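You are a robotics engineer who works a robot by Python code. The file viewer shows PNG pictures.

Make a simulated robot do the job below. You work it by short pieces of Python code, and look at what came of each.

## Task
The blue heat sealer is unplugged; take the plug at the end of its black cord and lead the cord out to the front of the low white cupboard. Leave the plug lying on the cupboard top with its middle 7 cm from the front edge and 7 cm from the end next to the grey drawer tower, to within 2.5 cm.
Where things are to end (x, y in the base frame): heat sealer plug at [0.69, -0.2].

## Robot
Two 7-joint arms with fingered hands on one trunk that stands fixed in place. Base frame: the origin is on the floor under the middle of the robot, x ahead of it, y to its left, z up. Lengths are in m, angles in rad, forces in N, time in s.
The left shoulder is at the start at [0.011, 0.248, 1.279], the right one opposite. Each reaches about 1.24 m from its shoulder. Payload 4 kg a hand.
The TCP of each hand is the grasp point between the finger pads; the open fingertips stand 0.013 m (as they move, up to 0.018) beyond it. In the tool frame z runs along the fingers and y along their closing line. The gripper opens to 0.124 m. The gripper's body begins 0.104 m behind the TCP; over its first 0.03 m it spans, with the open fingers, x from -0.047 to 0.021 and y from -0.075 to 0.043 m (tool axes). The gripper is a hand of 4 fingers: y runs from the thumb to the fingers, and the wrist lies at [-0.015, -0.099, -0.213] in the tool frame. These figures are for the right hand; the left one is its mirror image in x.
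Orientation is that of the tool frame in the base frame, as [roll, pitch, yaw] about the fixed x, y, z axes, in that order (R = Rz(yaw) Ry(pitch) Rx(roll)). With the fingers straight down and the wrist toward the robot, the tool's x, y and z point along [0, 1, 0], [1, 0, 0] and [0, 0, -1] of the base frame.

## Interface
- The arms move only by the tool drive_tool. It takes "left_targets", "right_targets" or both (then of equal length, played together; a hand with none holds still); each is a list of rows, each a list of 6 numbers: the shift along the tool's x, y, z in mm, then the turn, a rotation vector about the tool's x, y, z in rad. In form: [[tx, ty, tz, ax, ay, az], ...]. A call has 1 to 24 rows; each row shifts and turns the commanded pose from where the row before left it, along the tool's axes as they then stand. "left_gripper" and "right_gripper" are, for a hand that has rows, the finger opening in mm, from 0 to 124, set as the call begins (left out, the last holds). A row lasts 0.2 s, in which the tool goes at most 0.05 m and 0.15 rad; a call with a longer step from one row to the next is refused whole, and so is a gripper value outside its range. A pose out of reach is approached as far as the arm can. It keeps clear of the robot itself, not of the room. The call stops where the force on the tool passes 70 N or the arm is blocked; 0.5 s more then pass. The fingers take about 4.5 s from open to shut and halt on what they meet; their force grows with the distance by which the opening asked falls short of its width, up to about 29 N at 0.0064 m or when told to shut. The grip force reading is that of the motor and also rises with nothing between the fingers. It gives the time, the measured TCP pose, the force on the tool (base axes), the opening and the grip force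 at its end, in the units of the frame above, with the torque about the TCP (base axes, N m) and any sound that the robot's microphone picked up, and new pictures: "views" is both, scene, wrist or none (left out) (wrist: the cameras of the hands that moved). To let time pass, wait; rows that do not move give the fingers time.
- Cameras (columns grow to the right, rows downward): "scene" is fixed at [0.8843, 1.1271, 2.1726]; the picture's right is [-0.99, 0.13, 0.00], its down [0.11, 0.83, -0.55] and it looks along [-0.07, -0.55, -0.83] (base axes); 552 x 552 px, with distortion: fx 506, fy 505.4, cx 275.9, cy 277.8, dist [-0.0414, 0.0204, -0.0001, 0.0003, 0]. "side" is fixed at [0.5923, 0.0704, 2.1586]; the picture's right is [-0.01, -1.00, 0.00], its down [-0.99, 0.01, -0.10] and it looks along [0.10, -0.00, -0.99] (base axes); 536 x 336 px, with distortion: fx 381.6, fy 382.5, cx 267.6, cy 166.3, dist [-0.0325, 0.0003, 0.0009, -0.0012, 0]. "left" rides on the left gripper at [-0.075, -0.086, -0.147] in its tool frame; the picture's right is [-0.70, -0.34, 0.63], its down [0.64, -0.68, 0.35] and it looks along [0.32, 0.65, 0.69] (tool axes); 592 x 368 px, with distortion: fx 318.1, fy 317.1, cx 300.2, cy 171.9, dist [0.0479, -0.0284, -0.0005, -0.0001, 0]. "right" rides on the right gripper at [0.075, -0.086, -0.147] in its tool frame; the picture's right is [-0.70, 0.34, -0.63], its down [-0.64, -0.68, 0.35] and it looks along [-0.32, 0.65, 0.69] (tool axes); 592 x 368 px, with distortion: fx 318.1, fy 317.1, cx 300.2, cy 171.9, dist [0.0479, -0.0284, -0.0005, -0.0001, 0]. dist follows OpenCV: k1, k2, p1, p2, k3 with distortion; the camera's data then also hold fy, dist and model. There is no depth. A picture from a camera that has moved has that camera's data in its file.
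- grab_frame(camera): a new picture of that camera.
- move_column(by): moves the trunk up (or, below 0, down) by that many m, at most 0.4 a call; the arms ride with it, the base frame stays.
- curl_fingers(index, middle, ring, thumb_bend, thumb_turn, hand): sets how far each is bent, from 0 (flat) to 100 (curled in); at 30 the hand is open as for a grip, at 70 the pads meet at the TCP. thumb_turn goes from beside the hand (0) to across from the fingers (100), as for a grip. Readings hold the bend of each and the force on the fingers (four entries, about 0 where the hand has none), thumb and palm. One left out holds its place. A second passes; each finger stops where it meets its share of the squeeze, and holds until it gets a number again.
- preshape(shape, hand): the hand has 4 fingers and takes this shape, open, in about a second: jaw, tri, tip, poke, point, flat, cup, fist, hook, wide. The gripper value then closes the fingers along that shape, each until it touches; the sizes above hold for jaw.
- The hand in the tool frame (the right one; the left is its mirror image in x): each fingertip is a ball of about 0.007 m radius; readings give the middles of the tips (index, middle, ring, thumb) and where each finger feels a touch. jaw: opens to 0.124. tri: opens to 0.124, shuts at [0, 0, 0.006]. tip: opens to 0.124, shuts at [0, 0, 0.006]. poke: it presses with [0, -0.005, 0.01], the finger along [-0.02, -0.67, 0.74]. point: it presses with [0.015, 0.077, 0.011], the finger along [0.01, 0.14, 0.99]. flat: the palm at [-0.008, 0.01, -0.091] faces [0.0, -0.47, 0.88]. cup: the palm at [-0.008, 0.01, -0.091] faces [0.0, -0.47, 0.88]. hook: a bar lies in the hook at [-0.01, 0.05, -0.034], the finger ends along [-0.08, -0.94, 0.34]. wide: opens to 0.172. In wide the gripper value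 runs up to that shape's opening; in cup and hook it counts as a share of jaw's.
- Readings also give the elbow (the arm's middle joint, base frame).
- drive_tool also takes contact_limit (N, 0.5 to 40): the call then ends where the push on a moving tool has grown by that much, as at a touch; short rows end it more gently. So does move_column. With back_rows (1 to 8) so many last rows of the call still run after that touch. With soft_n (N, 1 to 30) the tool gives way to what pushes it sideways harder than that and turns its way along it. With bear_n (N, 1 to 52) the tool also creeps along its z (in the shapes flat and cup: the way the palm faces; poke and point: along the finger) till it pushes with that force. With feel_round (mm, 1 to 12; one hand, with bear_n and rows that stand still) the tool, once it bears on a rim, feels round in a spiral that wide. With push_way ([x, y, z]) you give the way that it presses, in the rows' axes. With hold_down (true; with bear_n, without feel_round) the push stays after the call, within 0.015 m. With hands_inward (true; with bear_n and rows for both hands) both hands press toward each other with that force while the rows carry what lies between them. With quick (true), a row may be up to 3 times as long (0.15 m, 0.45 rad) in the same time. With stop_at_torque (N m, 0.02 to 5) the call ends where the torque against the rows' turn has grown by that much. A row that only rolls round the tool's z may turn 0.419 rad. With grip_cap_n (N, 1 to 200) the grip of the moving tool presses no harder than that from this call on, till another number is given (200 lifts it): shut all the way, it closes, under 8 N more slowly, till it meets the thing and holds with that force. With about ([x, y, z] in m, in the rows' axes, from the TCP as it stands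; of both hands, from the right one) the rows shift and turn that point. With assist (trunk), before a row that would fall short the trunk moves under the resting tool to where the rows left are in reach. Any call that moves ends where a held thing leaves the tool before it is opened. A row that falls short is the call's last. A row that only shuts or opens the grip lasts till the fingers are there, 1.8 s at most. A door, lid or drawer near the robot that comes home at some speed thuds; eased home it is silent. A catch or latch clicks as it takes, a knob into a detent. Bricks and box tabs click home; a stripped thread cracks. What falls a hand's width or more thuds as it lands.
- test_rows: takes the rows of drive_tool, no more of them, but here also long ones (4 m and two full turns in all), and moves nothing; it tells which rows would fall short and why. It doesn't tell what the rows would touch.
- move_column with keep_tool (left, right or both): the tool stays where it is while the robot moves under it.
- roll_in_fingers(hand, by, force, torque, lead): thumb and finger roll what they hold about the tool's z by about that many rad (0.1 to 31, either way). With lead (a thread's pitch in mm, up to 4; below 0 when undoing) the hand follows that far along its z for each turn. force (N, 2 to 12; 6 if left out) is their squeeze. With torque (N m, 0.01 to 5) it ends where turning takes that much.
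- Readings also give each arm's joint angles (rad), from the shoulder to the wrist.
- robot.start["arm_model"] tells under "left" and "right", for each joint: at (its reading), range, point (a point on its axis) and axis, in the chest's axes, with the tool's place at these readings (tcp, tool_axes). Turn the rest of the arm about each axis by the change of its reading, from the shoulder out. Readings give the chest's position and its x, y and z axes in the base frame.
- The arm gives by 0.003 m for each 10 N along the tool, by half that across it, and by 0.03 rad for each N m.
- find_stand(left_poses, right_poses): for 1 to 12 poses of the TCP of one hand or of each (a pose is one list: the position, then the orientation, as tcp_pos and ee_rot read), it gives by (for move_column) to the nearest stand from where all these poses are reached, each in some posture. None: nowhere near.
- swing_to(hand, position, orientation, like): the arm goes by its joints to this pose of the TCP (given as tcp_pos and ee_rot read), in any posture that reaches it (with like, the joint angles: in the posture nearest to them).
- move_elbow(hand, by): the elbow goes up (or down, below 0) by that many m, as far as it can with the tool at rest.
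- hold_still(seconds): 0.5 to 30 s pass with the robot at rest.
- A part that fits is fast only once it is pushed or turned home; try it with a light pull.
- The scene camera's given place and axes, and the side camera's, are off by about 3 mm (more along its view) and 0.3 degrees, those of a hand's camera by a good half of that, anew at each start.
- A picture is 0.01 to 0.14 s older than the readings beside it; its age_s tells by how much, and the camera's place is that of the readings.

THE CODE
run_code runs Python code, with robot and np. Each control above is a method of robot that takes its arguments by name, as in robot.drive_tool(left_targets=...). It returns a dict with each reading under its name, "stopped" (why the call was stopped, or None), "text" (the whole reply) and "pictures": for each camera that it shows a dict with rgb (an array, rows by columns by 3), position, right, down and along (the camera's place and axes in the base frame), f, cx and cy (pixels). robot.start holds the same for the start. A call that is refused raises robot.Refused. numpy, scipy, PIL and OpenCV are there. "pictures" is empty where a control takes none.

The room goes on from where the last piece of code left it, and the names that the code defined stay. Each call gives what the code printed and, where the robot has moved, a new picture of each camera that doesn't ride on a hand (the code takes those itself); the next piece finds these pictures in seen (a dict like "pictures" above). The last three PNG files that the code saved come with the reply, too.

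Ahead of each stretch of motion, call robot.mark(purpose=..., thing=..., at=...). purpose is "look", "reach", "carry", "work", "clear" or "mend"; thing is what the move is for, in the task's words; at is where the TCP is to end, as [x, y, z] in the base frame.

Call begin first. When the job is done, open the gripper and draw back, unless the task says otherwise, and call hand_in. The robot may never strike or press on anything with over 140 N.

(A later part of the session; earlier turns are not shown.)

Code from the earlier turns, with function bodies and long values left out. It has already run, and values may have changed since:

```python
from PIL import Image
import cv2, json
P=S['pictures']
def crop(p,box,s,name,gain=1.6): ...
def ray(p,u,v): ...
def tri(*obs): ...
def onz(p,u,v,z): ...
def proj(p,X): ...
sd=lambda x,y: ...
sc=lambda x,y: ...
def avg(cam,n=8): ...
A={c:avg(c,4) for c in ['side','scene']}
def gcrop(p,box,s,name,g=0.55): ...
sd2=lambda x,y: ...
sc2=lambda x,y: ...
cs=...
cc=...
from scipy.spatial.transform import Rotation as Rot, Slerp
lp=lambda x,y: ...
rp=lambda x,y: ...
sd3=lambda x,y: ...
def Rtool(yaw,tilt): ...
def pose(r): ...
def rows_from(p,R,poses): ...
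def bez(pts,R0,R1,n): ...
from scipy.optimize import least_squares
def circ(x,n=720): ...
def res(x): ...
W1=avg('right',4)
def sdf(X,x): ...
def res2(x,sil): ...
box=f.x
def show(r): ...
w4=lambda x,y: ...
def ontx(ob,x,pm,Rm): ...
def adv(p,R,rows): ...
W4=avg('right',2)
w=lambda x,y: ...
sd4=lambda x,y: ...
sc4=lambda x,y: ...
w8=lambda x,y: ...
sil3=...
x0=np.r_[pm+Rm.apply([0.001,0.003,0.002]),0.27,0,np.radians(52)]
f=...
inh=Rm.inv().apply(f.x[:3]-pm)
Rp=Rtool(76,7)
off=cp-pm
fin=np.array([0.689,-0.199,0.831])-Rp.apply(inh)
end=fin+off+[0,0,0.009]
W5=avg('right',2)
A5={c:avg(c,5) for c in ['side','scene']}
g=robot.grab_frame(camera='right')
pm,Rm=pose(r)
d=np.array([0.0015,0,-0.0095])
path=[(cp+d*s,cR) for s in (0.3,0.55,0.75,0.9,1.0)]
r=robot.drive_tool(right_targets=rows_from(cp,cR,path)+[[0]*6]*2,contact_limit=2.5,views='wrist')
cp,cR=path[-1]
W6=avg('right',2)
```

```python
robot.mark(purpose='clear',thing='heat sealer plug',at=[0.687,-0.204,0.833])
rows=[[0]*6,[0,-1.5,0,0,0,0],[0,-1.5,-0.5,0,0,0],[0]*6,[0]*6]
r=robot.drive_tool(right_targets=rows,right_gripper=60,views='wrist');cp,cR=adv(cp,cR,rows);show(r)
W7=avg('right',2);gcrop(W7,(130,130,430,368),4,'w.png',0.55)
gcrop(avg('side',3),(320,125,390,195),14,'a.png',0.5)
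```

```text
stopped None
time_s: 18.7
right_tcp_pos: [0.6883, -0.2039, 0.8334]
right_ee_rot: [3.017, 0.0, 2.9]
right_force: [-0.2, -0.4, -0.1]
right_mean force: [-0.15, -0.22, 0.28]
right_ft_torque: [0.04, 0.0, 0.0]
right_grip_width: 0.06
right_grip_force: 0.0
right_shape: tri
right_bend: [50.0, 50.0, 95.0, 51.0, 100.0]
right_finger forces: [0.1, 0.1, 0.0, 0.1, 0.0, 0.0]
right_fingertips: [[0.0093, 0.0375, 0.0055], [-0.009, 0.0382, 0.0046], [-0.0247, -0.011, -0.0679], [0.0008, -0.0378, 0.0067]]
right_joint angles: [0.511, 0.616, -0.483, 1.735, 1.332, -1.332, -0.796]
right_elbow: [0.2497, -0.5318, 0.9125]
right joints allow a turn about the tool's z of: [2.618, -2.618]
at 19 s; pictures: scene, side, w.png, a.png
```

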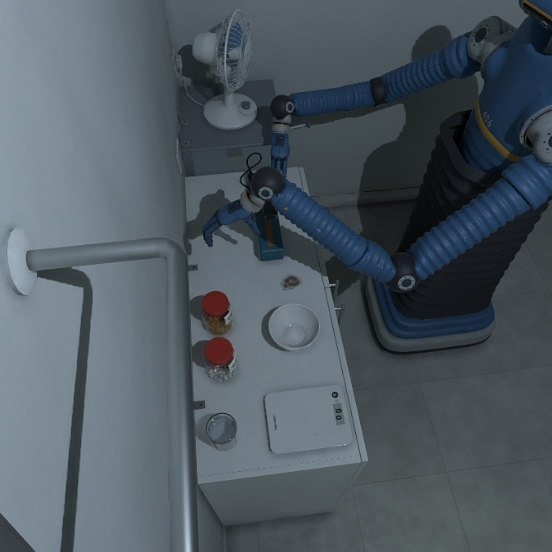

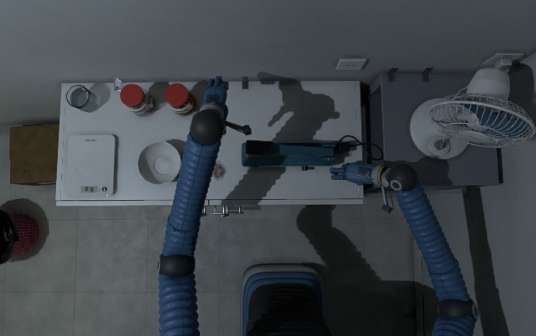

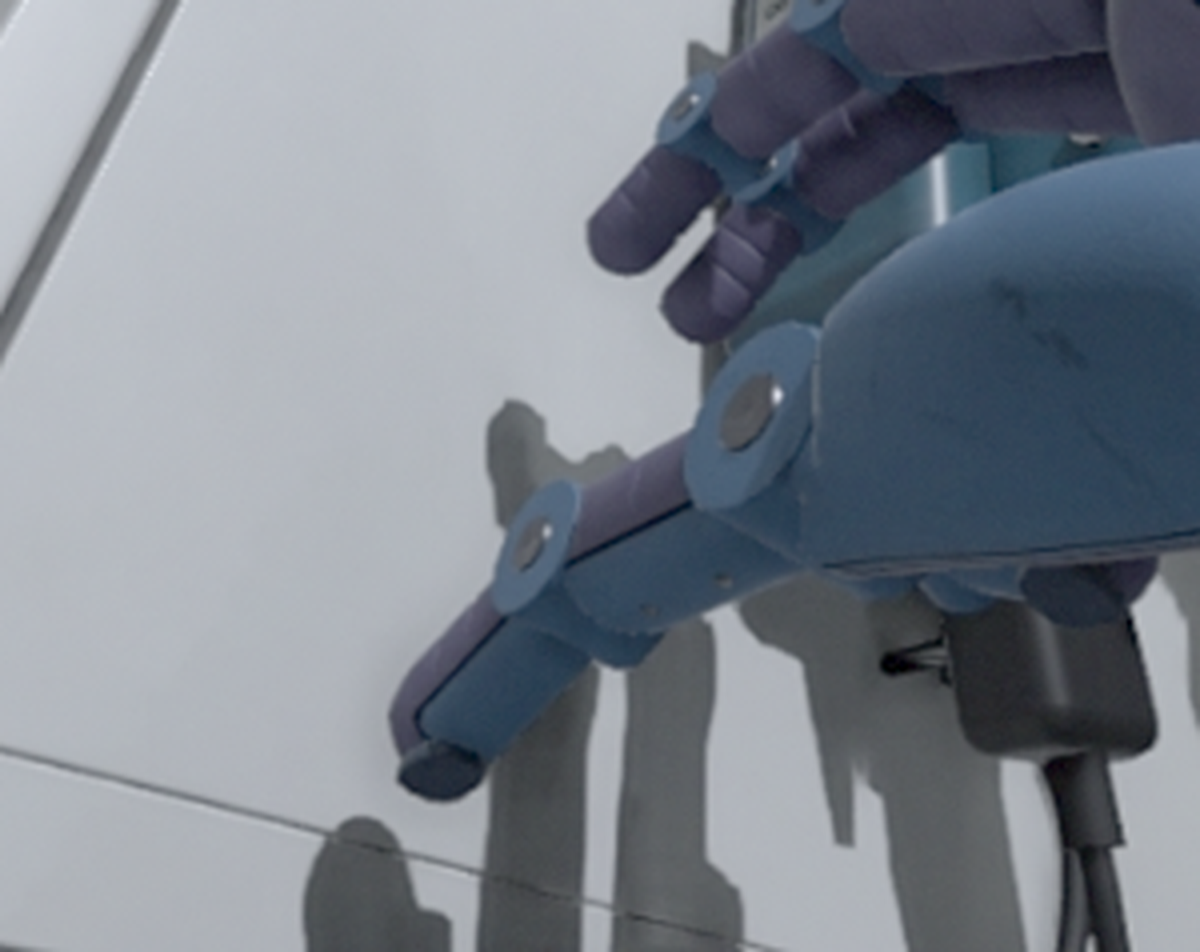

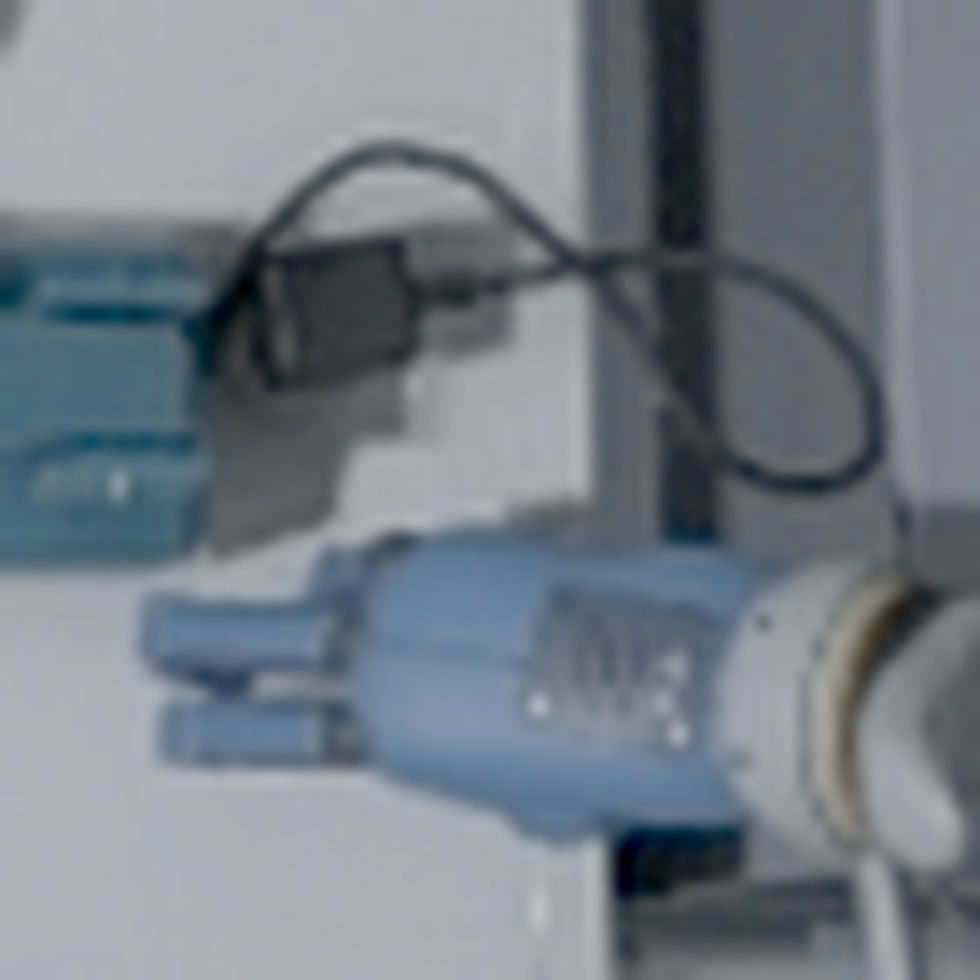

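```python
A7={c:avg(c,5) for c in ['side','scene']};W7=avg('right',3)
gcrop(A7['side'],(320,125,390,195),14,'a.png',0.5);gcrop(A7['scene'],(225,140,295,210),14,'b.png',0.5)
gcrop(W7,(250,200,500,368),5,'w.png',0.5)
```

```text
at 19 s; pictures: a.png, b.png, w.png
```

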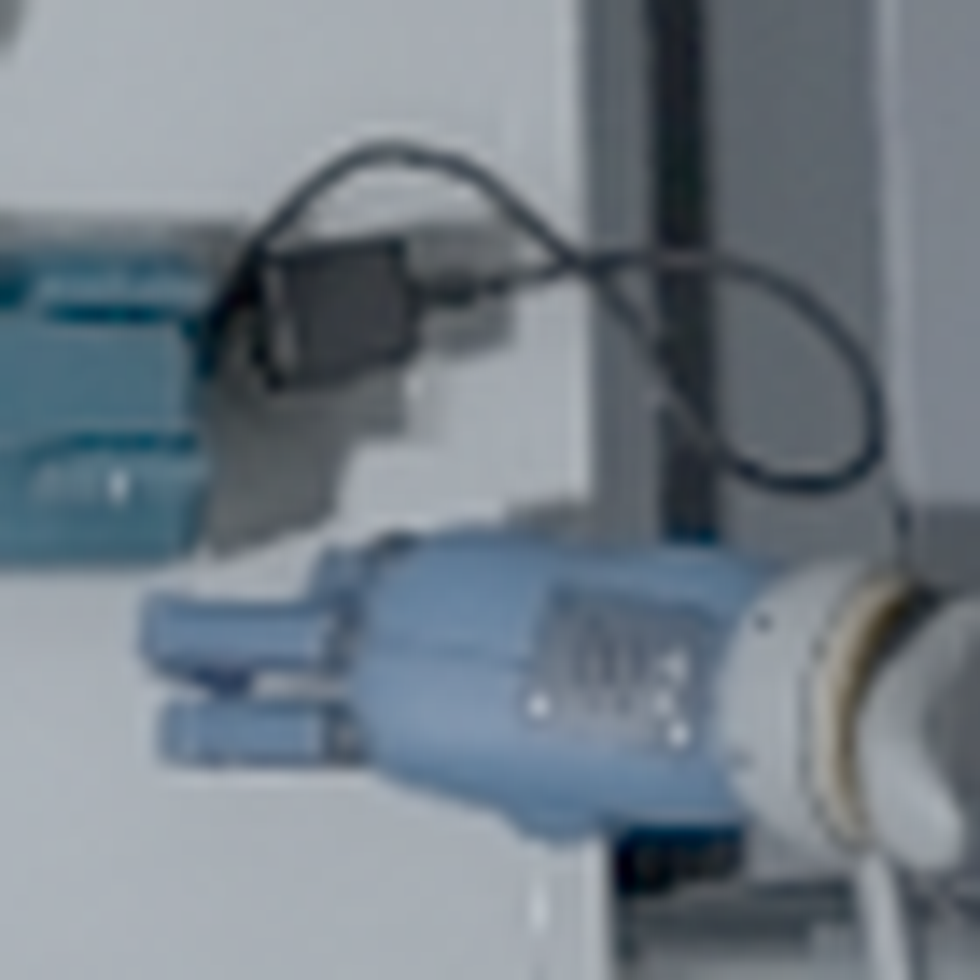

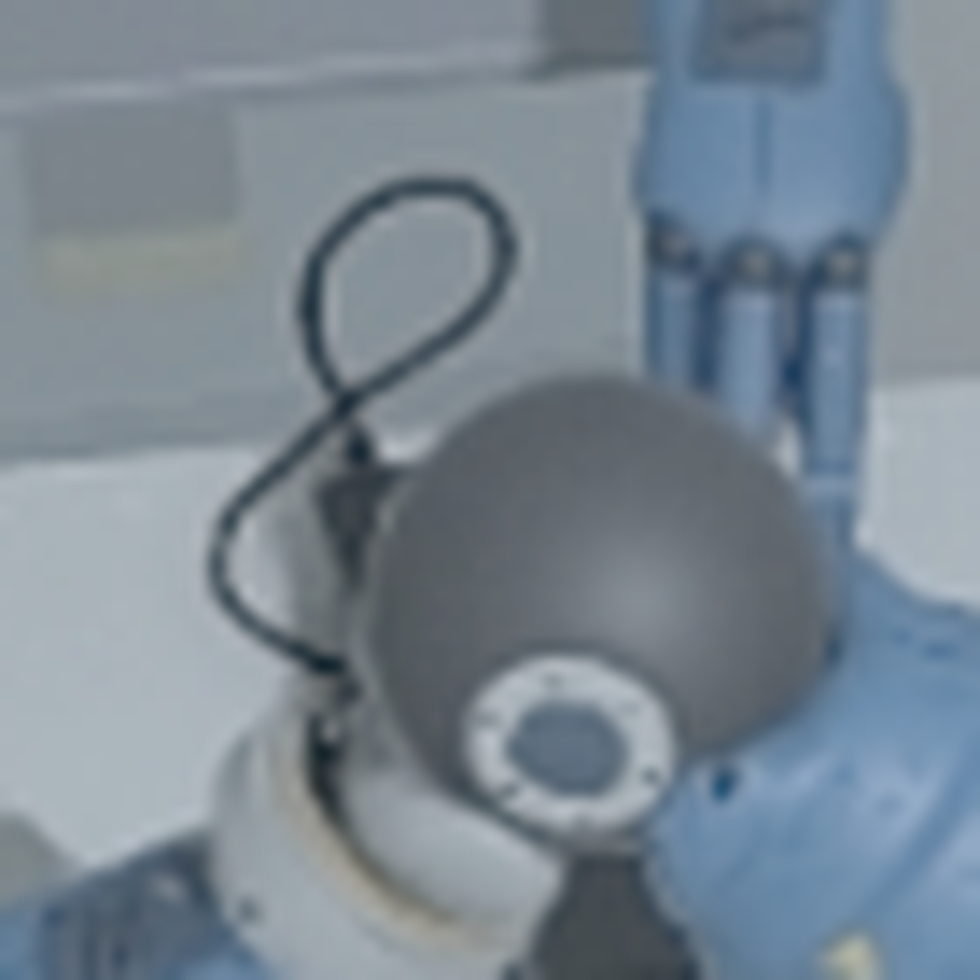

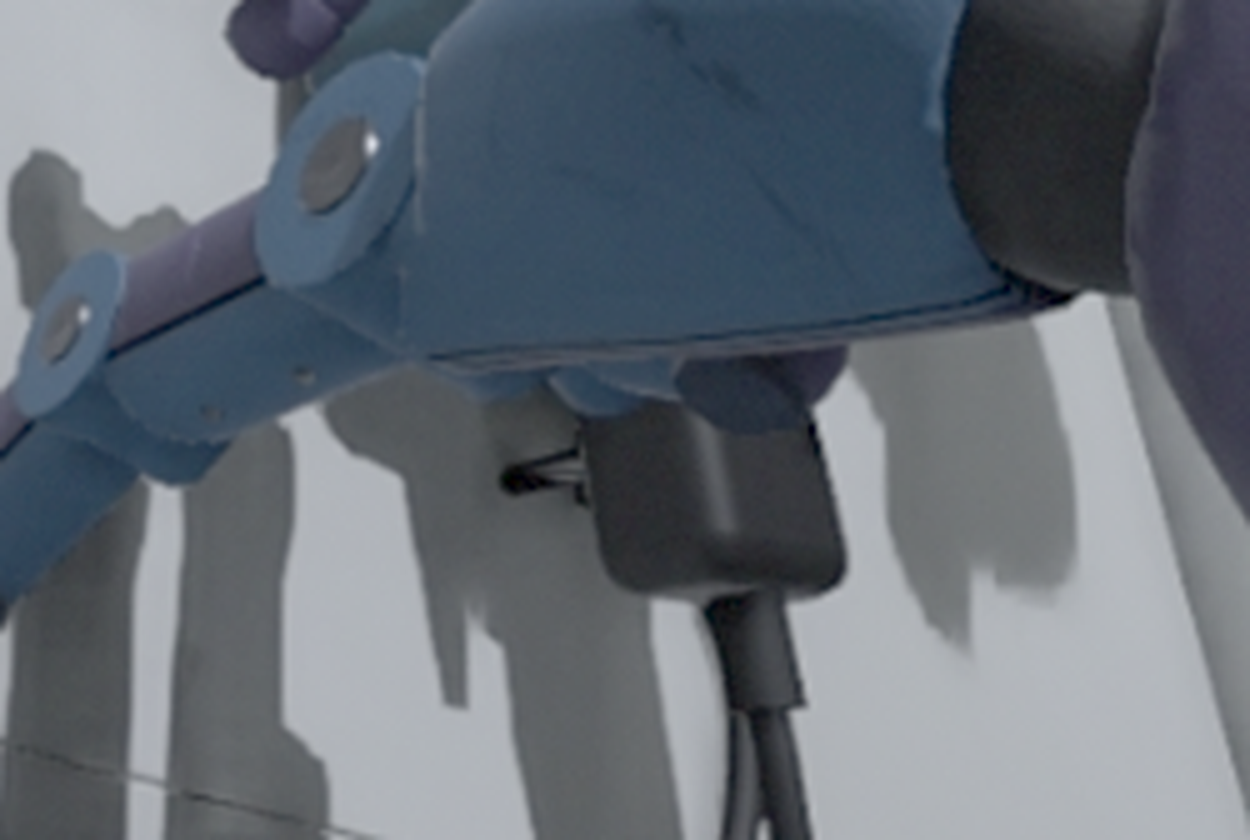

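```python
def cv(box0,s,pts): return np.array([[box0[0]+(x+.5)/s-.5,box0[1]+(y+.5)/s-.5] for x,y in pts])
SD,SC=P['side'],P['scene']
OBS={0:[(SD,cv((230,50),6,cs[:-1])),(SC,cv((170,130),6,cc)),(W1,cv((0,0),2,[(540,605),(570,645),(595,685),(611,733)]))],
1:[(SD,cv((260,60),6,[(452,540),(465,500),(490,467),(680,407),(710,397),(733,375),(725,327),(700,326),(665,343),(645,363)])),(SC,cv((170,110),6,[(478,470),(440,455),(405,435),(388,410),(378,360),(372,310),(365,275),(340,248),(315,237),(302,255),(325,285),(360,302),(395,304)])),(W4,cv((0,0),2,[(349,368),(380,398),(430,428),(480,461),(570,580),(600,645),(640,730),(630,562),(680,598),(730,628),(770,670),(798,730)]))],
2:[(SD,cv((320,125),14,[(210,335),(240,260),(300,200),(370,158),(440,175),(490,215),(530,295),(575,370),(600,455),(635,525),(700,542),(745,535),(770,495),(745,450),(700,420),(620,402),(540,425),(470,475),(440,520)])),(SC,cv((230,145),14,[(275,615),(200,570),(158,510),(185,450),(260,408),(320,370),(380,350),(480,305),(510,245),(495,190),(455,160),(410,190),(387,250),(405,320)])),(W5,cv((0,0),2,[(625,567),(670,640),(715,730),(716,548),(760,615),(780,680),(775,730)]))],
3:[(SD,cv((320,125),14,[(210,335),(255,250),(320,180),(390,148),(460,172),(520,215),(585,268),(640,335),(690,410),(740,470),(810,487),(865,465),(877,410),(850,345),(790,290),(720,262),(630,258),(540,272),(470,288)])),(SC,cv((225,140),14,[(335,668),(260,630),(216,565),(240,505),(300,445),(345,405),(410,365),(475,315),(508,250),(480,195),(430,185),(370,205),(322,255),(312,320),(358,445)])),(W7,cv((250,200),5,[(768,715),(792,835),(738,740),(738,830)]))]}
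s14=lambda x,y:(SD,320+(x+.5)/14-.5,125+(y+.5)/14-.5)
c14=lambda x,y:(SC,225+(x+.5)/14-.5,140+(y+.5)/14-.5)
w5=lambda x,y:(W7,250+(x+.5)/5-.5,200+(y+.5)/5-.5)
sil4=[w5(*q) for q in [(580,430),(592,520),(608,575),(650,597),(800,598),(846,565),(830,490),(815,425)]]+[s14(*q) for q in [(272,390),(340,378),(415,358),(418,300),(403,238),(330,245),(255,330)]]+[c14(*q) for q in [(316,482),(335,540),(400,463)]]
x0=np.array([0.80,-0.2,0.83,0.2,0,0.15])
f=least_squares(lambda x:res2(np.r_[x,box[6:]],sil4),x0,x_scale=[.01]*3+[.3]*3);print(f.x.round(4),np.degrees(f.x[3:]),np.abs(f.fun).max());box3=f.x
print('pin',onz(*w5(508,482),0.798),'relief end',tri(w5(765,708),s14(480,287),c14(355,432)))
Rb=Rot.from_euler('xyz',box3[3:]);print(Rb.inv().apply(tri(w5(765,708),s14(480,287),c14(355,432))[0]-box3[:3]),Rb.inv().apply(onz(*w5(508,482),0.798)-box3[:3]))
def dpoly(pts,poly):
    a=poly[:-1];d=poly[1:]-a;t=np.clip(((pts[:,None]-a)*d).sum(2)/(d*d).sum(1),0,1)
    return np.linalg.norm(pts[:,None]-a-t[...,None]*d,axis=2).min(1)
def obs_res(X,k):
    return np.concatenate([dpoly(px,proj(c,X))*np.linalg.norm(X.mean(0)-c['position'])/c['f'] for c,px in OBS[k]])
def resample(X,n):
    L=np.r_[0,np.cumsum(np.linalg.norm(np.diff(X,axis=0),axis=1))];s=np.linspace(0,L[-1],n+1)
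    return np.stack([np.interp(s,L,X[:,i]) for i in range(3)],1)
root=np.array([0.779,-0.153,0.803])
PL={0:(box[:3],Rot.from_euler('xyz',box[3:6])),1:(np.array([0.8024,-0.2225,0.8834]),Rot.from_euler('xyz',[15,2,52],degrees=True)),2:(np.array([0.687,-0.199,0.839]),Rot.from_euler('xyz',[15,1,76],degrees=True)),3:(box3[:3],Rb)}
neck=np.array([0,-0.036,0])
CX={}
for k in (0,2,3):
    px=OBS[k][0][1][::-1] if k==0 else OBS[k][0][1]
    e=PL[k][0]+PL[k][1].apply(neck)
    X0=resample(np.array([root]+[onz(SD,u,v,0.805 if k==0 else 0.815) for u,v in px[:-1]]+[e]),24)
    def rr(v):
        X=np.vstack([root,v.reshape(-1,3),e]);l=np.linalg.norm(np.diff(X,axis=0),axis=1)
        return np.r_[obs_res(X,k),l-l.mean(),0.25*np.diff(X,3,axis=0).ravel(),3*np.minimum(X[:,2]-0.7995,0),0.1*np.diff(X[:,2],2)]
    f=least_squares(rr,X0[1:-1].ravel(),max_nfev=40);X=np.vstack([root,f.x.reshape(-1,3),e]);CX[k]=X
    print(k,'len',np.linalg.norm(np.diff(X,axis=0),axis=1).sum(),'rms',obs_res(X,k).std());D=np.diff(X,axis=0)
    print(np.c_[X[1:].round(3),np.degrees(np.unwrap(np.arctan2(D[:,1],D[:,0]))).round()].tolist())
```

```text
[ 0.7971 -0.1982  0.8313 -0.0101  0.0089  0.1581] [-0.57727584  0.51008126  9.05625283] 0.000640797847657321
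pin [ 0.7919 -0.1977  0.798 ] relief end (array([ 0.8032, -0.2334,  0.8345]), [0.0026, 0.0014, 0.0023])
[ 0.00047498 -0.0357688   0.00280123] [-0.00473967  0.00163119 -0.03337167]
0 len 0.3941317171770998 rms 0.0003163924622811698
[[0.79, -0.165, 0.801, -48.0], [0.803, -0.174, 0.8, -34.0], [0.819, -0.181, 0.801, -22.0], [0.835, -0.184, 0.801, -13.0], [0.851, -0.187, 0.801, -9.0], [0.867, -0.19, 0.801, -13.0], [0.882, -0.197, 0.801, -25.0], [0.895, -0.207, 0.801, -37.0], [0.907, -0.218, 0.8, -43.0], [0.919, -0.229, 0.8, -43.0], [0.93, -0.242, 0.8, -49.0], [0.939, -0.255, 0.8, -56.0], [0.948, -0.269, 0.8, -56.0], [0.96, -0.28, 0.802, -44.0], [0.975, -0.287, 0.804, -25.0], [0.991, -0.287, 0.805, -2.0], [1.005, -0.28, 0.804, 27.0], [1.014, -0.267, 0.802, 56.0], [1.018, -0.251, 0.802, 75.0], [1.018, -0.234, 0.804, 91.0], [1.013, -0.219, 0.808, 106.0], [1.007, -0.205, 0.813, 114.0], [0.999, -0.191, 0.818, 119.0], [0.991, -0.177, 0.82, 121.0]]
2 len 0.39451821732897496 rms 0.000532350566765113
[[0.788, -0.166, 0.804, -55.0], [0.802, -0.174, 0.803, -29.0], [0.817, -0.181, 0.801, -25.0], [0.83, -0.191, 0.802, -40.0], [0.839, -0.205, 0.803, -55.0], [0.842, -0.221, 0.804, -80.0], [0.836, -0.236, 0.803, -113.0], [0.823, -0.247, 0.802, -138.0], [0.808, -0.255, 0.802, -153.0], [0.794, -0.262, 0.803, -153.0], [0.778, -0.268, 0.804, -161.0], [0.761, -0.272, 0.804, -166.0], [0.747, -0.279, 0.806, -154.0], [0.739, -0.291, 0.813, -122.0], [0.74, -0.303, 0.824, -82.0], [0.75, -0.306, 0.834, -18.0], [0.763, -0.297, 0.839, 35.0], [0.771, -0.283, 0.838, 59.0], [0.774, -0.267, 0.833, 80.0], [0.77, -0.252, 0.829, 103.0], [0.761, -0.238, 0.828, 124.0], [0.749, -0.226, 0.828, 138.0], [0.735, -0.217, 0.829, 144.0], [0.721, -0.208, 0.83, 148.0]]
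3 len 0.3992175130891947 rms 0.0006102585278113047
[[0.789, -0.167, 0.802, -53.0], [0.803, -0.177, 0.8, -37.0], [0.818, -0.185, 0.799, -29.0], [0.832, -0.195, 0.8, -36.0], [0.842, -0.208, 0.803, -52.0], [0.844, -0.223, 0.808, -83.0], [0.836, -0.238, 0.814, -119.0], [0.824, -0.25, 0.814, -133.0], [0.813, -0.262, 0.812, -134.0], [0.801, -0.274, 0.81, -133.0], [0.788, -0.285, 0.809, -141.0], [0.774, -0.294, 0.808, -146.0], [0.761, -0.304, 0.808, -141.0], [0.754, -0.319, 0.811, -117.0], [0.756, -0.333, 0.817, -82.0], [0.768, -0.338, 0.824, -23.0], [0.783, -0.334, 0.828, 17.0], [0.796, -0.323, 0.829, 37.0], [0.806, -0.31, 0.827, 53.0], [0.811, -0.295, 0.823, 72.0], [0.812, -0.279, 0.819, 88.0], [0.81, -0.262, 0.818, 97.0], [0.807, -0.247, 0.822, 100.0], [0.803, -0.234, 0.832, 109.0]]
at 19 s; pictures: none, as the robot has not moved
```

```python
gcrop(W4,(150,160,430,368),5,'a.png',0.45)
gcrop(W5,(280,250,430,368),7,'b.png',0.45)
im1=Image.fromarray((255*(np.clip(A['side']['rgb']/200.,0,1))**0.5).astype(np.uint8)).crop((315,80,380,160)).resize((780,960),Image.LANCZOS)
im2=Image.fromarray((255*(np.clip(A['scene']['rgb']/200.,0,1))**0.5).astype(np.uint8)).crop((185,150,255,230)).resize((840,960),Image.LANCZOS)
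im=Image.new('RGB',(1620,960));im.paste(im1,(0,0));im.paste(im2,(780,0));im.save('c.png')
```

```text
at 19 s; pictures: a.png, b.png, c.png
```

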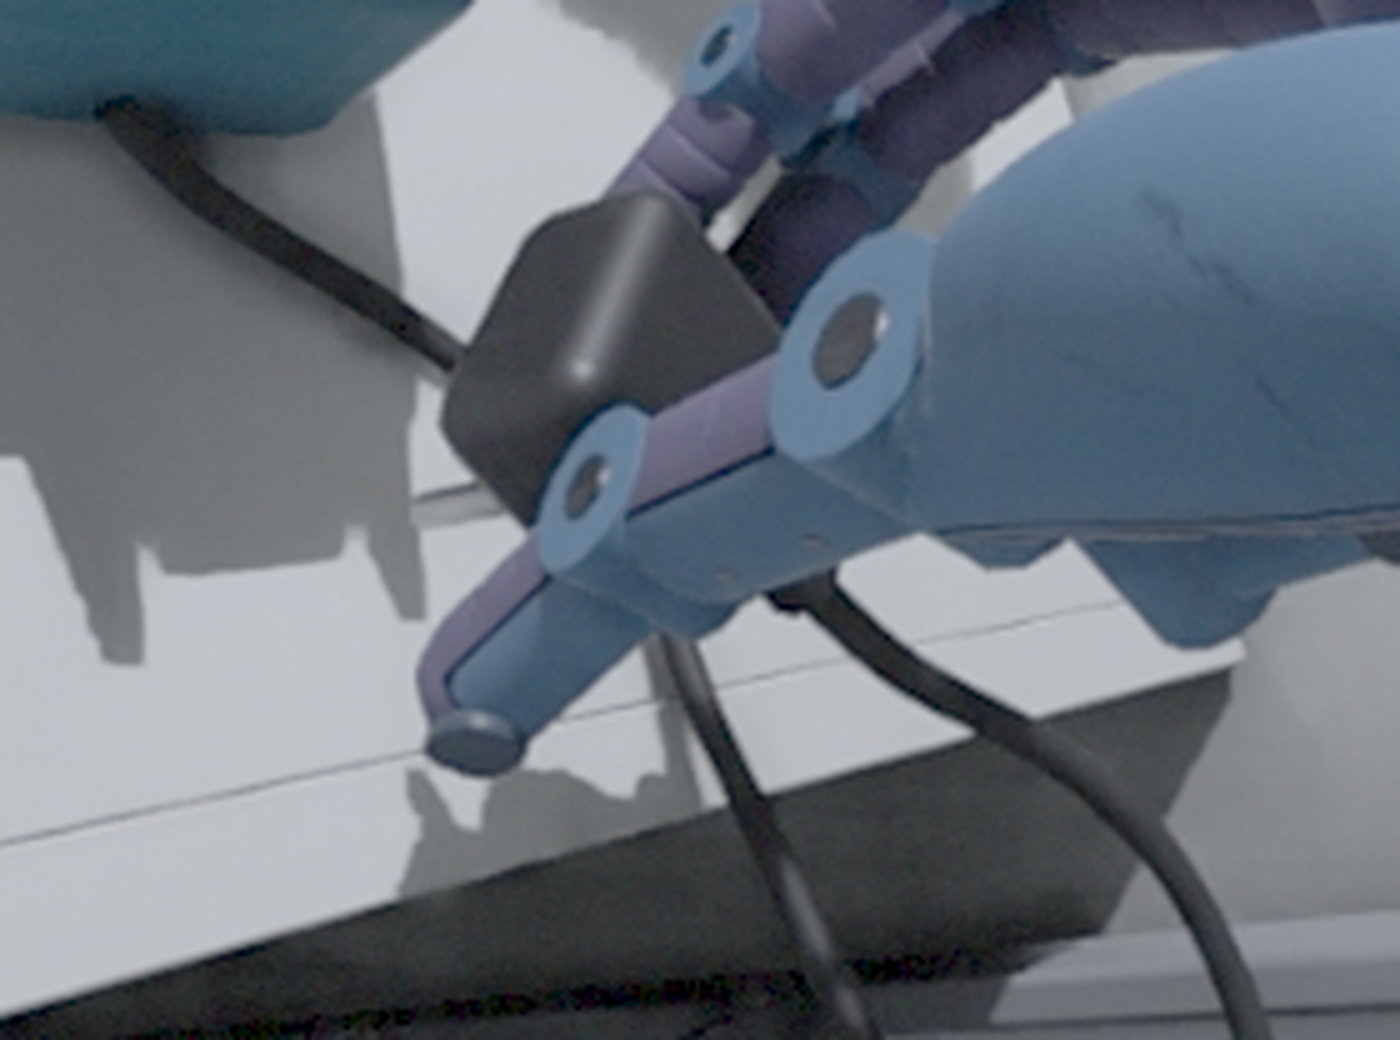

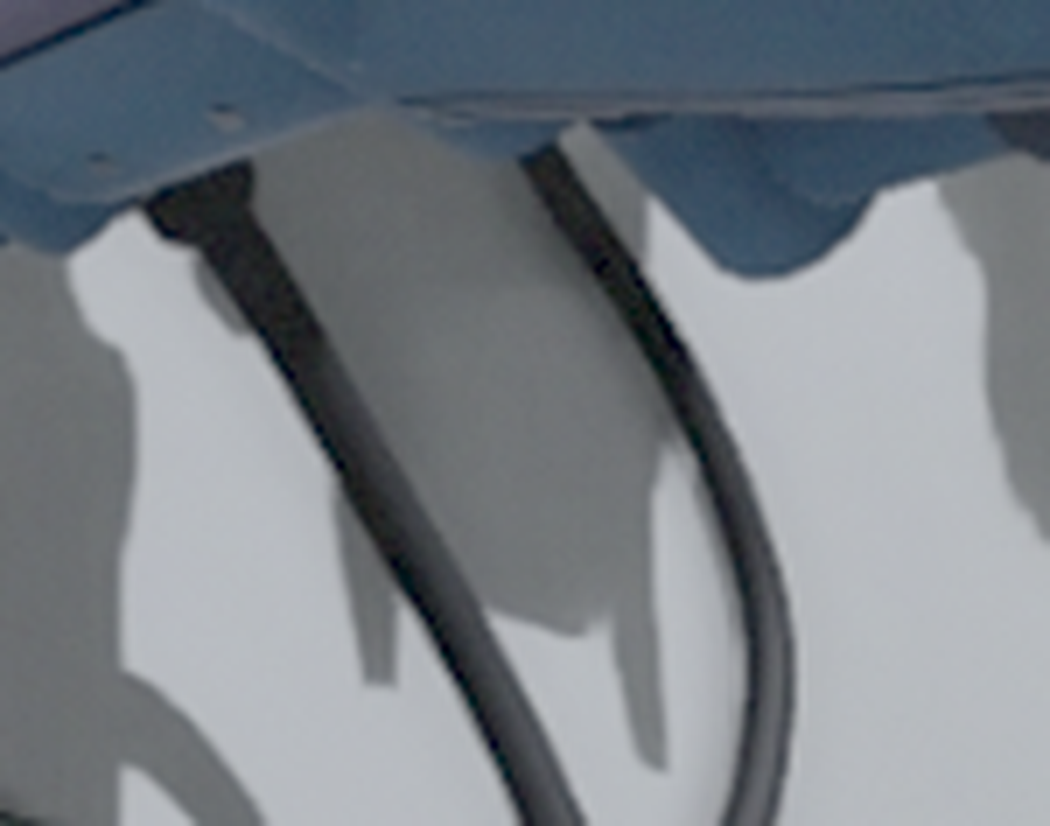

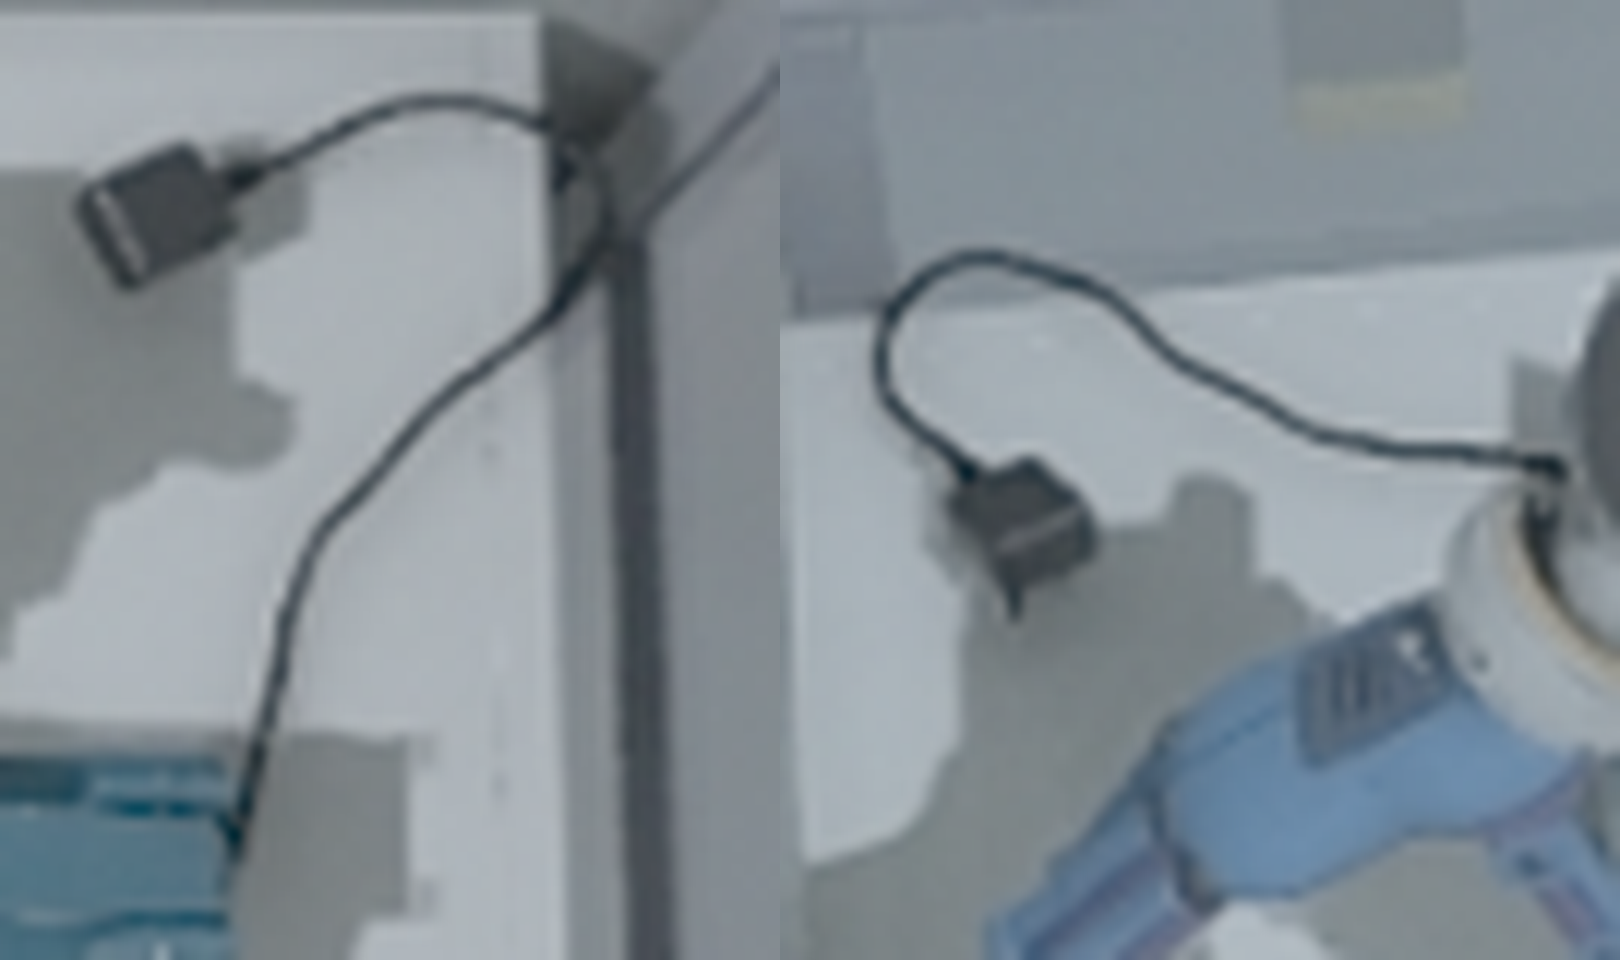

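```python
import time
def skew(v):
    K=np.zeros(v.shape+(3,));K[...,0,1]=-v[...,2];K[...,0,2]=v[...,1];K[...,1,0]=v[...,2];K[...,1,2]=-v[...,0];K[...,2,0]=-v[...,1];K[...,2,1]=v[...,0];return K
def expm(v):
    t=np.linalg.norm(v,axis=-1)[...,None,None]+1e-12;K=skew(v);return np.eye(3)+np.sin(t)/t*K+(1-np.cos(t))/t**2*K@K
def logm(R):
    w=np.stack([R[...,2,1]-R[...,1,2],R[...,0,2]-R[...,2,0],R[...,1,0]-R[...,0,1]],-1)/2
    s=np.linalg.norm(w,axis=-1)+1e-12;c=(np.trace(R,axis1=-2,axis2=-1)-1)/2;return w*(np.arctan2(s,c)/s)[...,None]
BOX=[(np.array([0.6,-0.27,0.3]),np.array([1.05,0.8,0.797])),(np.array([0.733,-0.152,0.7]),np.array([0.815,0.16,0.862])),(np.array([0.657,-0.7,0.3]),np.array([1.05,-0.339,0.882]))]
BC=np.array([(a+b)/2 for a,b in BOX]);BH=np.array([(b-a)/2 for a,b in BOX])
class Rod:
    def __init__(s,N=12,fix=0.03,EI=1e-3,g=1.0,Mf=0.0,rho=0.03,m=0.03,mu=0.5,muc=0.5,rest=1.0,sub=3):
        s.__dict__.update(N=N,EI=EI,g=g,Mf=Mf,rho=rho,m=m,mu=mu,muc=muc,sub=sub)
        F=resample(CX[0],394);i0=int(fix*1000);s.pre=F[:i0:8];X=resample(F[i0:],N);s.root=X[0];E=np.diff(X,axis=0);s.l=np.linalg.norm(E,axis=1).mean()
        s.Rp0=PL[0][1].as_matrix()
        q=[[0,0,0]]+[[a*.0095,0,-.030] for a in(-1,1)]+[[a*.0145,b*.017,c*.009] for a in(-1,1) for b in(-1,1) for c in(-1,1)]
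        q=(np.array(q)-neck)@s.Rp0.T
        s.nc=N*sub;V=np.zeros((s.nc+len(q),N+1,3))
        for j in range(s.nc):
            i=j//sub;V[j,:i]=E[:i];V[j,i]=E[i]*(j%sub+1)/sub
        V[s.nc:,:N]=E;V[s.nc:,N]=q;s.V0=V
        s.rad=np.r_[np.full(s.nc,.0025),np.full(len(q),.002)]
        s.w=np.r_[np.full(s.nc,rho*s.l/sub),m,np.zeros(len(q)-1)]*9.81
        s.mus=np.r_[np.full(s.nc,muc),np.full(len(q),mu)]
        T=np.vstack([E/np.linalg.norm(E,axis=1)[:,None],s.Rp0[:,1]])
        s.K=EI/s.l*(np.eye(3)+(g-1)*T[:,:,None]*T[:,None,:])
        s.phi0=np.zeros((N+1,3));s.phi0[1:]=-(1-rest)*np.cross(T[:-1],T[1:])
        s.D=np.tile(np.eye(3),(N+1,1,1));s.Nf=np.zeros(len(V))
        I,J=np.triu_indices(N,3);s.I,s.J=I,J
    def kin(s,D):
        V=np.einsum('iab,jib->jia',D,s.V0);Pp=s.root+V.sum(1)
        Dp=np.concatenate([np.eye(3)[None],D[:-1]]);phi=logm(Dp.transpose(0,2,1)@D);return V,Pp,phi
    def ev(s,D,tg,P0,ph0,jac=True):
        V,Pp,phi=s.kin(D);n=3*(s.N+1);kc=1500.
        Kp=np.einsum('iab,ib->ia',s.K,phi-s.phi0);dph=phi-ph0;nr=np.sqrt((dph**2).sum(1)+1e-6)
        E=.5*((phi-s.phi0)*Kp).sum()+s.Mf*nr.sum()+s.w@Pp[:,2]
        rel=Pp[:,None]-BC;qq=np.abs(rel)-BH;out=np.maximum(qq,0);on=np.linalg.norm(out,axis=2);sd_=on+np.minimum(qq.max(2),0)-s.rad[:,None]
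        pen=np.minimum(sd_,0);E+=.5*kc*(pen**2).sum()
        dP=Pp-P0;dn=np.sqrt((dP**2).sum(1)+4e-9);fr=s.mus*s.Nf;E+=fr@dn
        # self contact, segment to segment
        Xn=np.vstack([s.root,Pp[s.sub-1:s.nc:s.sub]]);a=Xn[s.I];u=Xn[s.I+1]-a;b=Xn[s.J];v=Xn[s.J+1]-b;w_=a-b
        uu=(u*u).sum(1);vv=(v*v).sum(1);uv=(u*v).sum(1);uw=(u*w_).sum(1);vw=(v*w_).sum(1)
        t1=np.clip((uv*vw-vv*uw)/(uu*vv-uv**2+1e-14),0,1);t2=np.clip((uv*t1+vw)/vv,0,1);t1=np.clip((uv*t2-uw)/uu,0,1)
        dd=w_+t1[:,None]*u-t2[:,None]*v;dl=np.linalg.norm(dd,axis=1);sp=np.minimum(dl-.006,0);E+=.5*kc*(sp**2).sum()
        if tg is not None:
            ep=Pp[s.nc]-tg[0];er=logm(D[-1]@s.Rp0@tg[1].T);E+=.5*1500*ep@ep+.5*3*er@er
        if not jac: return E
        JP=-skew(V).transpose(0,2,1,3).reshape(len(V),3,n)
        S_=skew(phi);Jr=(np.eye(3)+.5*S_+S_@S_/12)@D.transpose(0,2,1);Jf=np.zeros((s.N+1,3,s.N+1,3));ii=np.arange(s.N+1)
        Jf[ii,:,ii,:]=Jr;Jf[ii[1:],:,ii[:-1],:]=-Jr[1:];Jf=Jf.reshape(s.N+1,3,n)
        G=(Kp+s.Mf*dph/nr[:,None]).ravel()@Jf.reshape(n,n);H=Jf.reshape(n,n).T@((s.K+(s.Mf/nr)[:,None,None]*np.eye(3))@Jf).reshape(n,n)
        gP=fr[:,None]*dP/dn[:,None];gP[:,2]+=s.w;G=G+gP.ravel()@JP.reshape(-1,n)
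        for j in np.nonzero(fr>0)[0]: H+=fr[j]/dn[j]*JP[j].T@JP[j]
        for j,k in zip(*np.nonzero(pen<0)):
            nn=out[j,k]/on[j,k] if on[j,k]>0 else np.eye(3)[qq[j,k].argmax()];row=(nn*np.sign(rel[j,k]))@JP[j];G+=kc*pen[j,k]*row;H+=kc*np.outer(row,row)
        if (sp<0).any():
            JN=np.concatenate([np.zeros((1,3,n)),JP[s.sub-1:s.nc:s.sub]])
            for k in np.nonzero(sp<0)[0]:
                i,j=s.I[k],s.J[k];row=dd[k]/dl[k]@((1-t1[k])*JN[i]+t1[k]*JN[i+1]-(1-t2[k])*JN[j]-t2[k]*JN[j+1]);G+=kc*sp[k]*row;H+=kc*np.outer(row,row)
        if tg is not None:
            G+=1500*ep@JP[s.nc];H+=1500*JP[s.nc].T@JP[s.nc];G[-3:]+=3*er;H[-3:,-3:]+=3*np.eye(3);s.F=1500*ep+[0,0,s.m*9.81];s.M=3*er
        s.Nnew=-kc*pen.sum(1);s.Eel=.5*((phi-s.phi0)*Kp).sum()
        return E,G,H
    def step(s,tg,it=12,mx=0.15):
        _,P0,ph0=s.kin(s.D)
        for k in range(it):
            E,G,H=s.ev(s.D,tg,P0,ph0);d=-np.linalg.solve(H+0.02*s.EI/s.l*np.eye(len(G)),G);a=min(1,mx/np.abs(d).max())
            for _ in range(8):
                D=expm(a*d.reshape(-1,3))@s.D
                if s.ev(D,tg,P0,ph0,False)<E: break
                a*=.4
            else: break
            s.D=D
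            if np.abs(d).max()<3e-4: break
        s.ev(s.D,tg,P0,ph0);s.Nf=.5*s.Nf+.5*np.minimum(s.Nnew,1.0);s.Nf[s.Nf<1e-4]=0
    def X(s): return np.vstack([s.pre,s.root,s.kin(s.D)[1][:s.nc]])
    def plug(s): return s.kin(s.D)[1][s.nc],Rot.from_matrix(s.D[-1]@s.Rp0)
    def go(s,poses):
        for p,R in poses: s.step((p,R.as_matrix()))
        for _ in range(3): s.step((p,R.as_matrix()))
H1=bez([PL[0][0],PL[0][0]+[-0.003,0,0.06],[0.912,-0.182,0.886],PL[1][0]],PL[0][1],PL[1][1],25)
H2=bez([PL[1][0],[0.747,-0.234,0.883],PL[2][0]+[0,-0.008,0.045],PL[2][0]],PL[1][1],PL[2][1],20)
H3=bez([PL[2][0],[0.74,-0.19,0.833],PL[3][0]+[0,0,0.001]],PL[2][1],PL[3][1],16)
def trial(**kw):
    s=Rod(**kw);o=[];s.hist=[]
    for k,Hh in ((1,H1),(2,H2),(3,H3)):
        s.go(Hh);X=s.X();s.hist.append((X,s.F.copy(),s.M.copy(),s.Eel));o.append(1000*np.sqrt((obs_res(X,k)**2).mean()))
    return s,np.round(o,1)
t=time.time()
for kw in [dict(),dict(fix=0.0),dict(fix=0.06),dict(EI=2e-4),dict(Mf=0.01),dict(Mf=0.01,fix=0.06),dict(g=3,fix=0.06)]:
    s,o=trial(**kw);print(kw,o,[(h[1].round(2),(1000*h[2]).round(1)) for h in s.hist[1:]],round(time.time()-t,1))
```

```text
{} [3.6 8.2 7.3] [(array([ 0.08, -0.23,  0.08]), array([ -4.9, -15.7, -17.6])), (array([ 0.09, -0.19,  0.02]), array([-2.7, -3.7,  4.2]))] 0.3
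{'fix': 0.0} [5.1 9.  7.7] [(array([ 0.04, -0.24,  0.08]), array([ -5.8, -15.1, -19.4])), (array([ 0.06, -0.2 ,  0.05]), array([-4.9, -3.6,  2.3]))] 0.7
{'fix': 0.06} [ 6.6 14.  11.6] [(array([ 0.14, -0.19,  0.09]), array([ -2.8, -18.1, -13.1])), (array([ 0.15, -0.15,  0.01]), array([-0.2, -4.6,  8.9]))] 1.0
{'EI': 0.0002} [12.8 11.1  9.6] [(array([ 0.02, -0.05, -0.01]), array([ 0.1, -1.8, -3.9])), (array([ 0.02, -0.06, -0.03]), array([ 2.1, -0.6,  0.5]))] 1.4
{'Mf': 0.01} [4.6 8.4 5.9] [(array([ 0.04, -0.3 ,  0.15]), array([ -6.3, -19.4, -25.6])), (array([ 0.09, -0.2 ,  0.03]), array([-0.7, -3.1,  6.8]))] 1.8
{'Mf': 0.01, 'fix': 0.06} [ 5.1 10.6 16.4] [(array([ 0.11, -0.25,  0.15]), array([ -5.6, -21.1, -19.6])), (array([ 0.19, -0.05,  0.01]), array([ 2.1, -4.3, 15.3]))] 2.1
{'g': 3, 'fix': 0.06} [9.7 6.6 9.2] [(array([ 0.21, -0.28,  0.01]), array([ -3.5,  -8.3, -19.1])), (array([ 0.17, -0.18, -0.04]), array([ 3. , -2.6,  9.6]))] 2.4
at 19 s; pictures: none, as the robot has not moved
```

```python
rng=np.random.default_rng(0);RES=[];t=time.time()
while time.time()-t<55:
    EI=10**rng.uniform(-3.5,-2.3)
    kw=dict(N=int(rng.integers(7,15)),fix=float(rng.choice([0,0.02,0.035,0.05,0.06])),EI=EI,g=10**rng.uniform(-0.5,0.9),Mf=EI*float(rng.choice([0,2,5,10,20])),rho=0.03,muc=rng.uniform(0.3,1.0),rest=float(rng.choice([1,1,0.8,0.5])))
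    s,o=trial(**kw);RES.append((float(np.sqrt((o**2).mean())),kw,o,s.hist))
RES.sort(key=lambda a:a[0]);print(len(RES))
def pr(a): print(round(a[0],1),{k:round(v,4) for k,v in a[1].items()},a[2],[(h[1].round(2).tolist(),(1000*h[2]).round(1).tolist()) for h in a[3][1:]])
for a in RES[:12]: pr(a)
def plot(groups,name,cols=3):
    ims=[]
    for gr in groups:
        im=np.full((520,420,3),255,np.uint8);f_=lambda X:np.c_[(-0.10-X[:,1])*1400,(0.97-X[:,0])*1400].astype(np.int32)
        for a,b in BOX: q=f_(np.array([a,b]));cv2.rectangle(im,tuple(map(int,q[0])),tuple(map(int,q[1])),(150,150,150))
        cv2.circle(im,tuple(map(int,f_(np.array([[.69,-.2]]))[0])),35,(0,180,0))
        for X,c in zip(gr,[(0,0,0),(255,0,0),(0,0,255),(0,150,0)]):
            if isinstance(X,str): cv2.putText(im,X,(5,15),0,0.45,(0,0,0));continue
            q=f_(X)
            for i in range(len(X)-1): cv2.line(im,tuple(map(int,q[i])),tuple(map(int,q[i+1])),c,int(np.clip(1+(X[i,2]-.8)*80,1,9)))
        ims.append(im)
    while len(ims)%cols: ims.append(ims[0]*0+255)
    Image.fromarray(np.vstack([np.hstack(ims[i:i+cols]) for i in range(0,len(ims),cols)])).save(name)
plot([[CX[k]]+[a[3][k-1][0] for a in RES[:3]] for k in (2,3)],'p.png',2)
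```

```text
160
4.2 {'N': 13, 'fix': 0.035, 'EI': 0.0005, 'g': 1.7093, 'Mf': 0.0011, 'rho': 0.03, 'muc': 0.9874, 'rest': 1.0} [3.4 5.  4. ] [([0.05, -0.17, 0.01], [-1.7, -5.1, -13.0]), ([0.05, -0.15, -0.04], [2.4, -1.7, 2.5])]
4.7 {'N': 10, 'fix': 0.035, 'EI': 0.0007, 'g': 2.5376, 'Mf': 0.0033, 'rho': 0.03, 'muc': 0.3241, 'rest': 1.0} [4.2 6.1 3.2] [([0.05, -0.2, 0.05], [-2.5, -8.3, -15.9]), ([0.06, -0.18, -0.01], [1.1, -1.7, 3.5])]
4.8 {'N': 13, 'fix': 0.035, 'EI': 0.0005, 'g': 4.1196, 'Mf': 0.0048, 'rho': 0.03, 'muc': 0.3364, 'rest': 1.0} [4.7 5.3 4.2] [([0.04, -0.16, 0.03], [-1.0, -5.3, -13.2]), ([0.03, -0.12, -0.01], [2.1, -1.4, 2.7])]
4.9 {'N': 8, 'fix': 0.05, 'EI': 0.0003, 'g': 3.1875, 'Mf': 0.0065, 'rho': 0.03, 'muc': 0.7279, 'rest': 0.8} [4.6 5.6 4.3] [([0.04, -0.12, 0.02], [-0.3, -4.5, -10.2]), ([0.03, -0.08, -0.02], [2.8, -1.4, 2.5])]
5.1 {'N': 9, 'fix': 0.05, 'EI': 0.001, 'g': 2.962, 'Mf': 0.002, 'rho': 0.03, 'muc': 0.813, 'rest': 0.8} [4.1 4.9 6.1] [([0.14, -0.27, 0.15], [-4.6, -18.2, -18.1]), ([0.15, -0.13, 0.0], [-0.7, -3.2, 7.7])]
5.3 {'N': 14, 'fix': 0.035, 'EI': 0.0009, 'g': 1.7336, 'Mf': 0.0086, 'rho': 0.03, 'muc': 0.7462, 'rest': 1.0} [4.5 6.4 4.7] [([0.05, -0.27, 0.13], [-5.2, -15.7, -23.2]), ([0.08, -0.18, 0.03], [-0.4, -2.3, 5.9])]
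5.4 {'N': 11, 'fix': 0.02, 'EI': 0.0004, 'g': 2.0143, 'Mf': 0.0039, 'rho': 0.03, 'muc': 0.9944, 'rest': 1.0} [4.1 6.3 5.5] [([0.02, -0.14, -0.0], [-0.2, -2.9, -11.1]), ([0.01, -0.12, -0.02], [2.2, -1.4, 1.5])]
5.5 {'N': 9, 'fix': 0.06, 'EI': 0.0005, 'g': 4.181, 'Mf': 0.0052, 'rho': 0.03, 'muc': 0.8695, 'rest': 1.0} [5.  5.4 6. ] [([0.09, -0.15, 0.04], [-0.8, -6.8, -10.8]), ([0.08, -0.08, -0.01], [2.5, -1.8, 5.5])]
6.0 {'N': 11, 'fix': 0.02, 'EI': 0.0008, 'g': 3.2777, 'Mf': 0.004, 'rho': 0.03, 'muc': 0.4044, 'rest': 1.0} [6.1 7.6 3.6] [([0.03, -0.26, 0.08], [-4.1, -9.7, -21.1]), ([0.06, -0.23, 0.01], [-0.1, -1.6, 3.6])]
6.0 {'N': 12, 'fix': 0.035, 'EI': 0.0014, 'g': 6.3595, 'Mf': 0.014, 'rho': 0.03, 'muc': 0.8124, 'rest': 1.0} [6.2 6.7 5.1] [([0.06, -0.48, 0.29], [-10.8, -29.6, -41.7]), ([0.12, -0.27, 0.12], [-5.2, -2.2, 9.8])]
6.2 {'N': 11, 'fix': 0.035, 'EI': 0.0012, 'g': 4.4818, 'Mf': 0.0062, 'rho': 0.03, 'muc': 0.896, 'rest': 1.0} [6.7 7.  4.7] [([0.08, -0.38, 0.18], [-7.5, -19.3, -30.4]), ([0.11, -0.31, 0.05], [-2.4, -2.1, 6.8])]
6.3 {'N': 10, 'fix': 0.06, 'EI': 0.0009, 'g': 7.4674, 'Mf': 0.0018, 'rho': 0.03, 'muc': 0.7553, 'rest': 0.8} [6.7 4.6 7.4] [([0.19, -0.24, 0.11], [-3.1, -15.0, -15.6]), ([0.17, -0.19, -0.02], [2.1, -2.9, 9.3])]
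at 19 s; pictures: p.png
```

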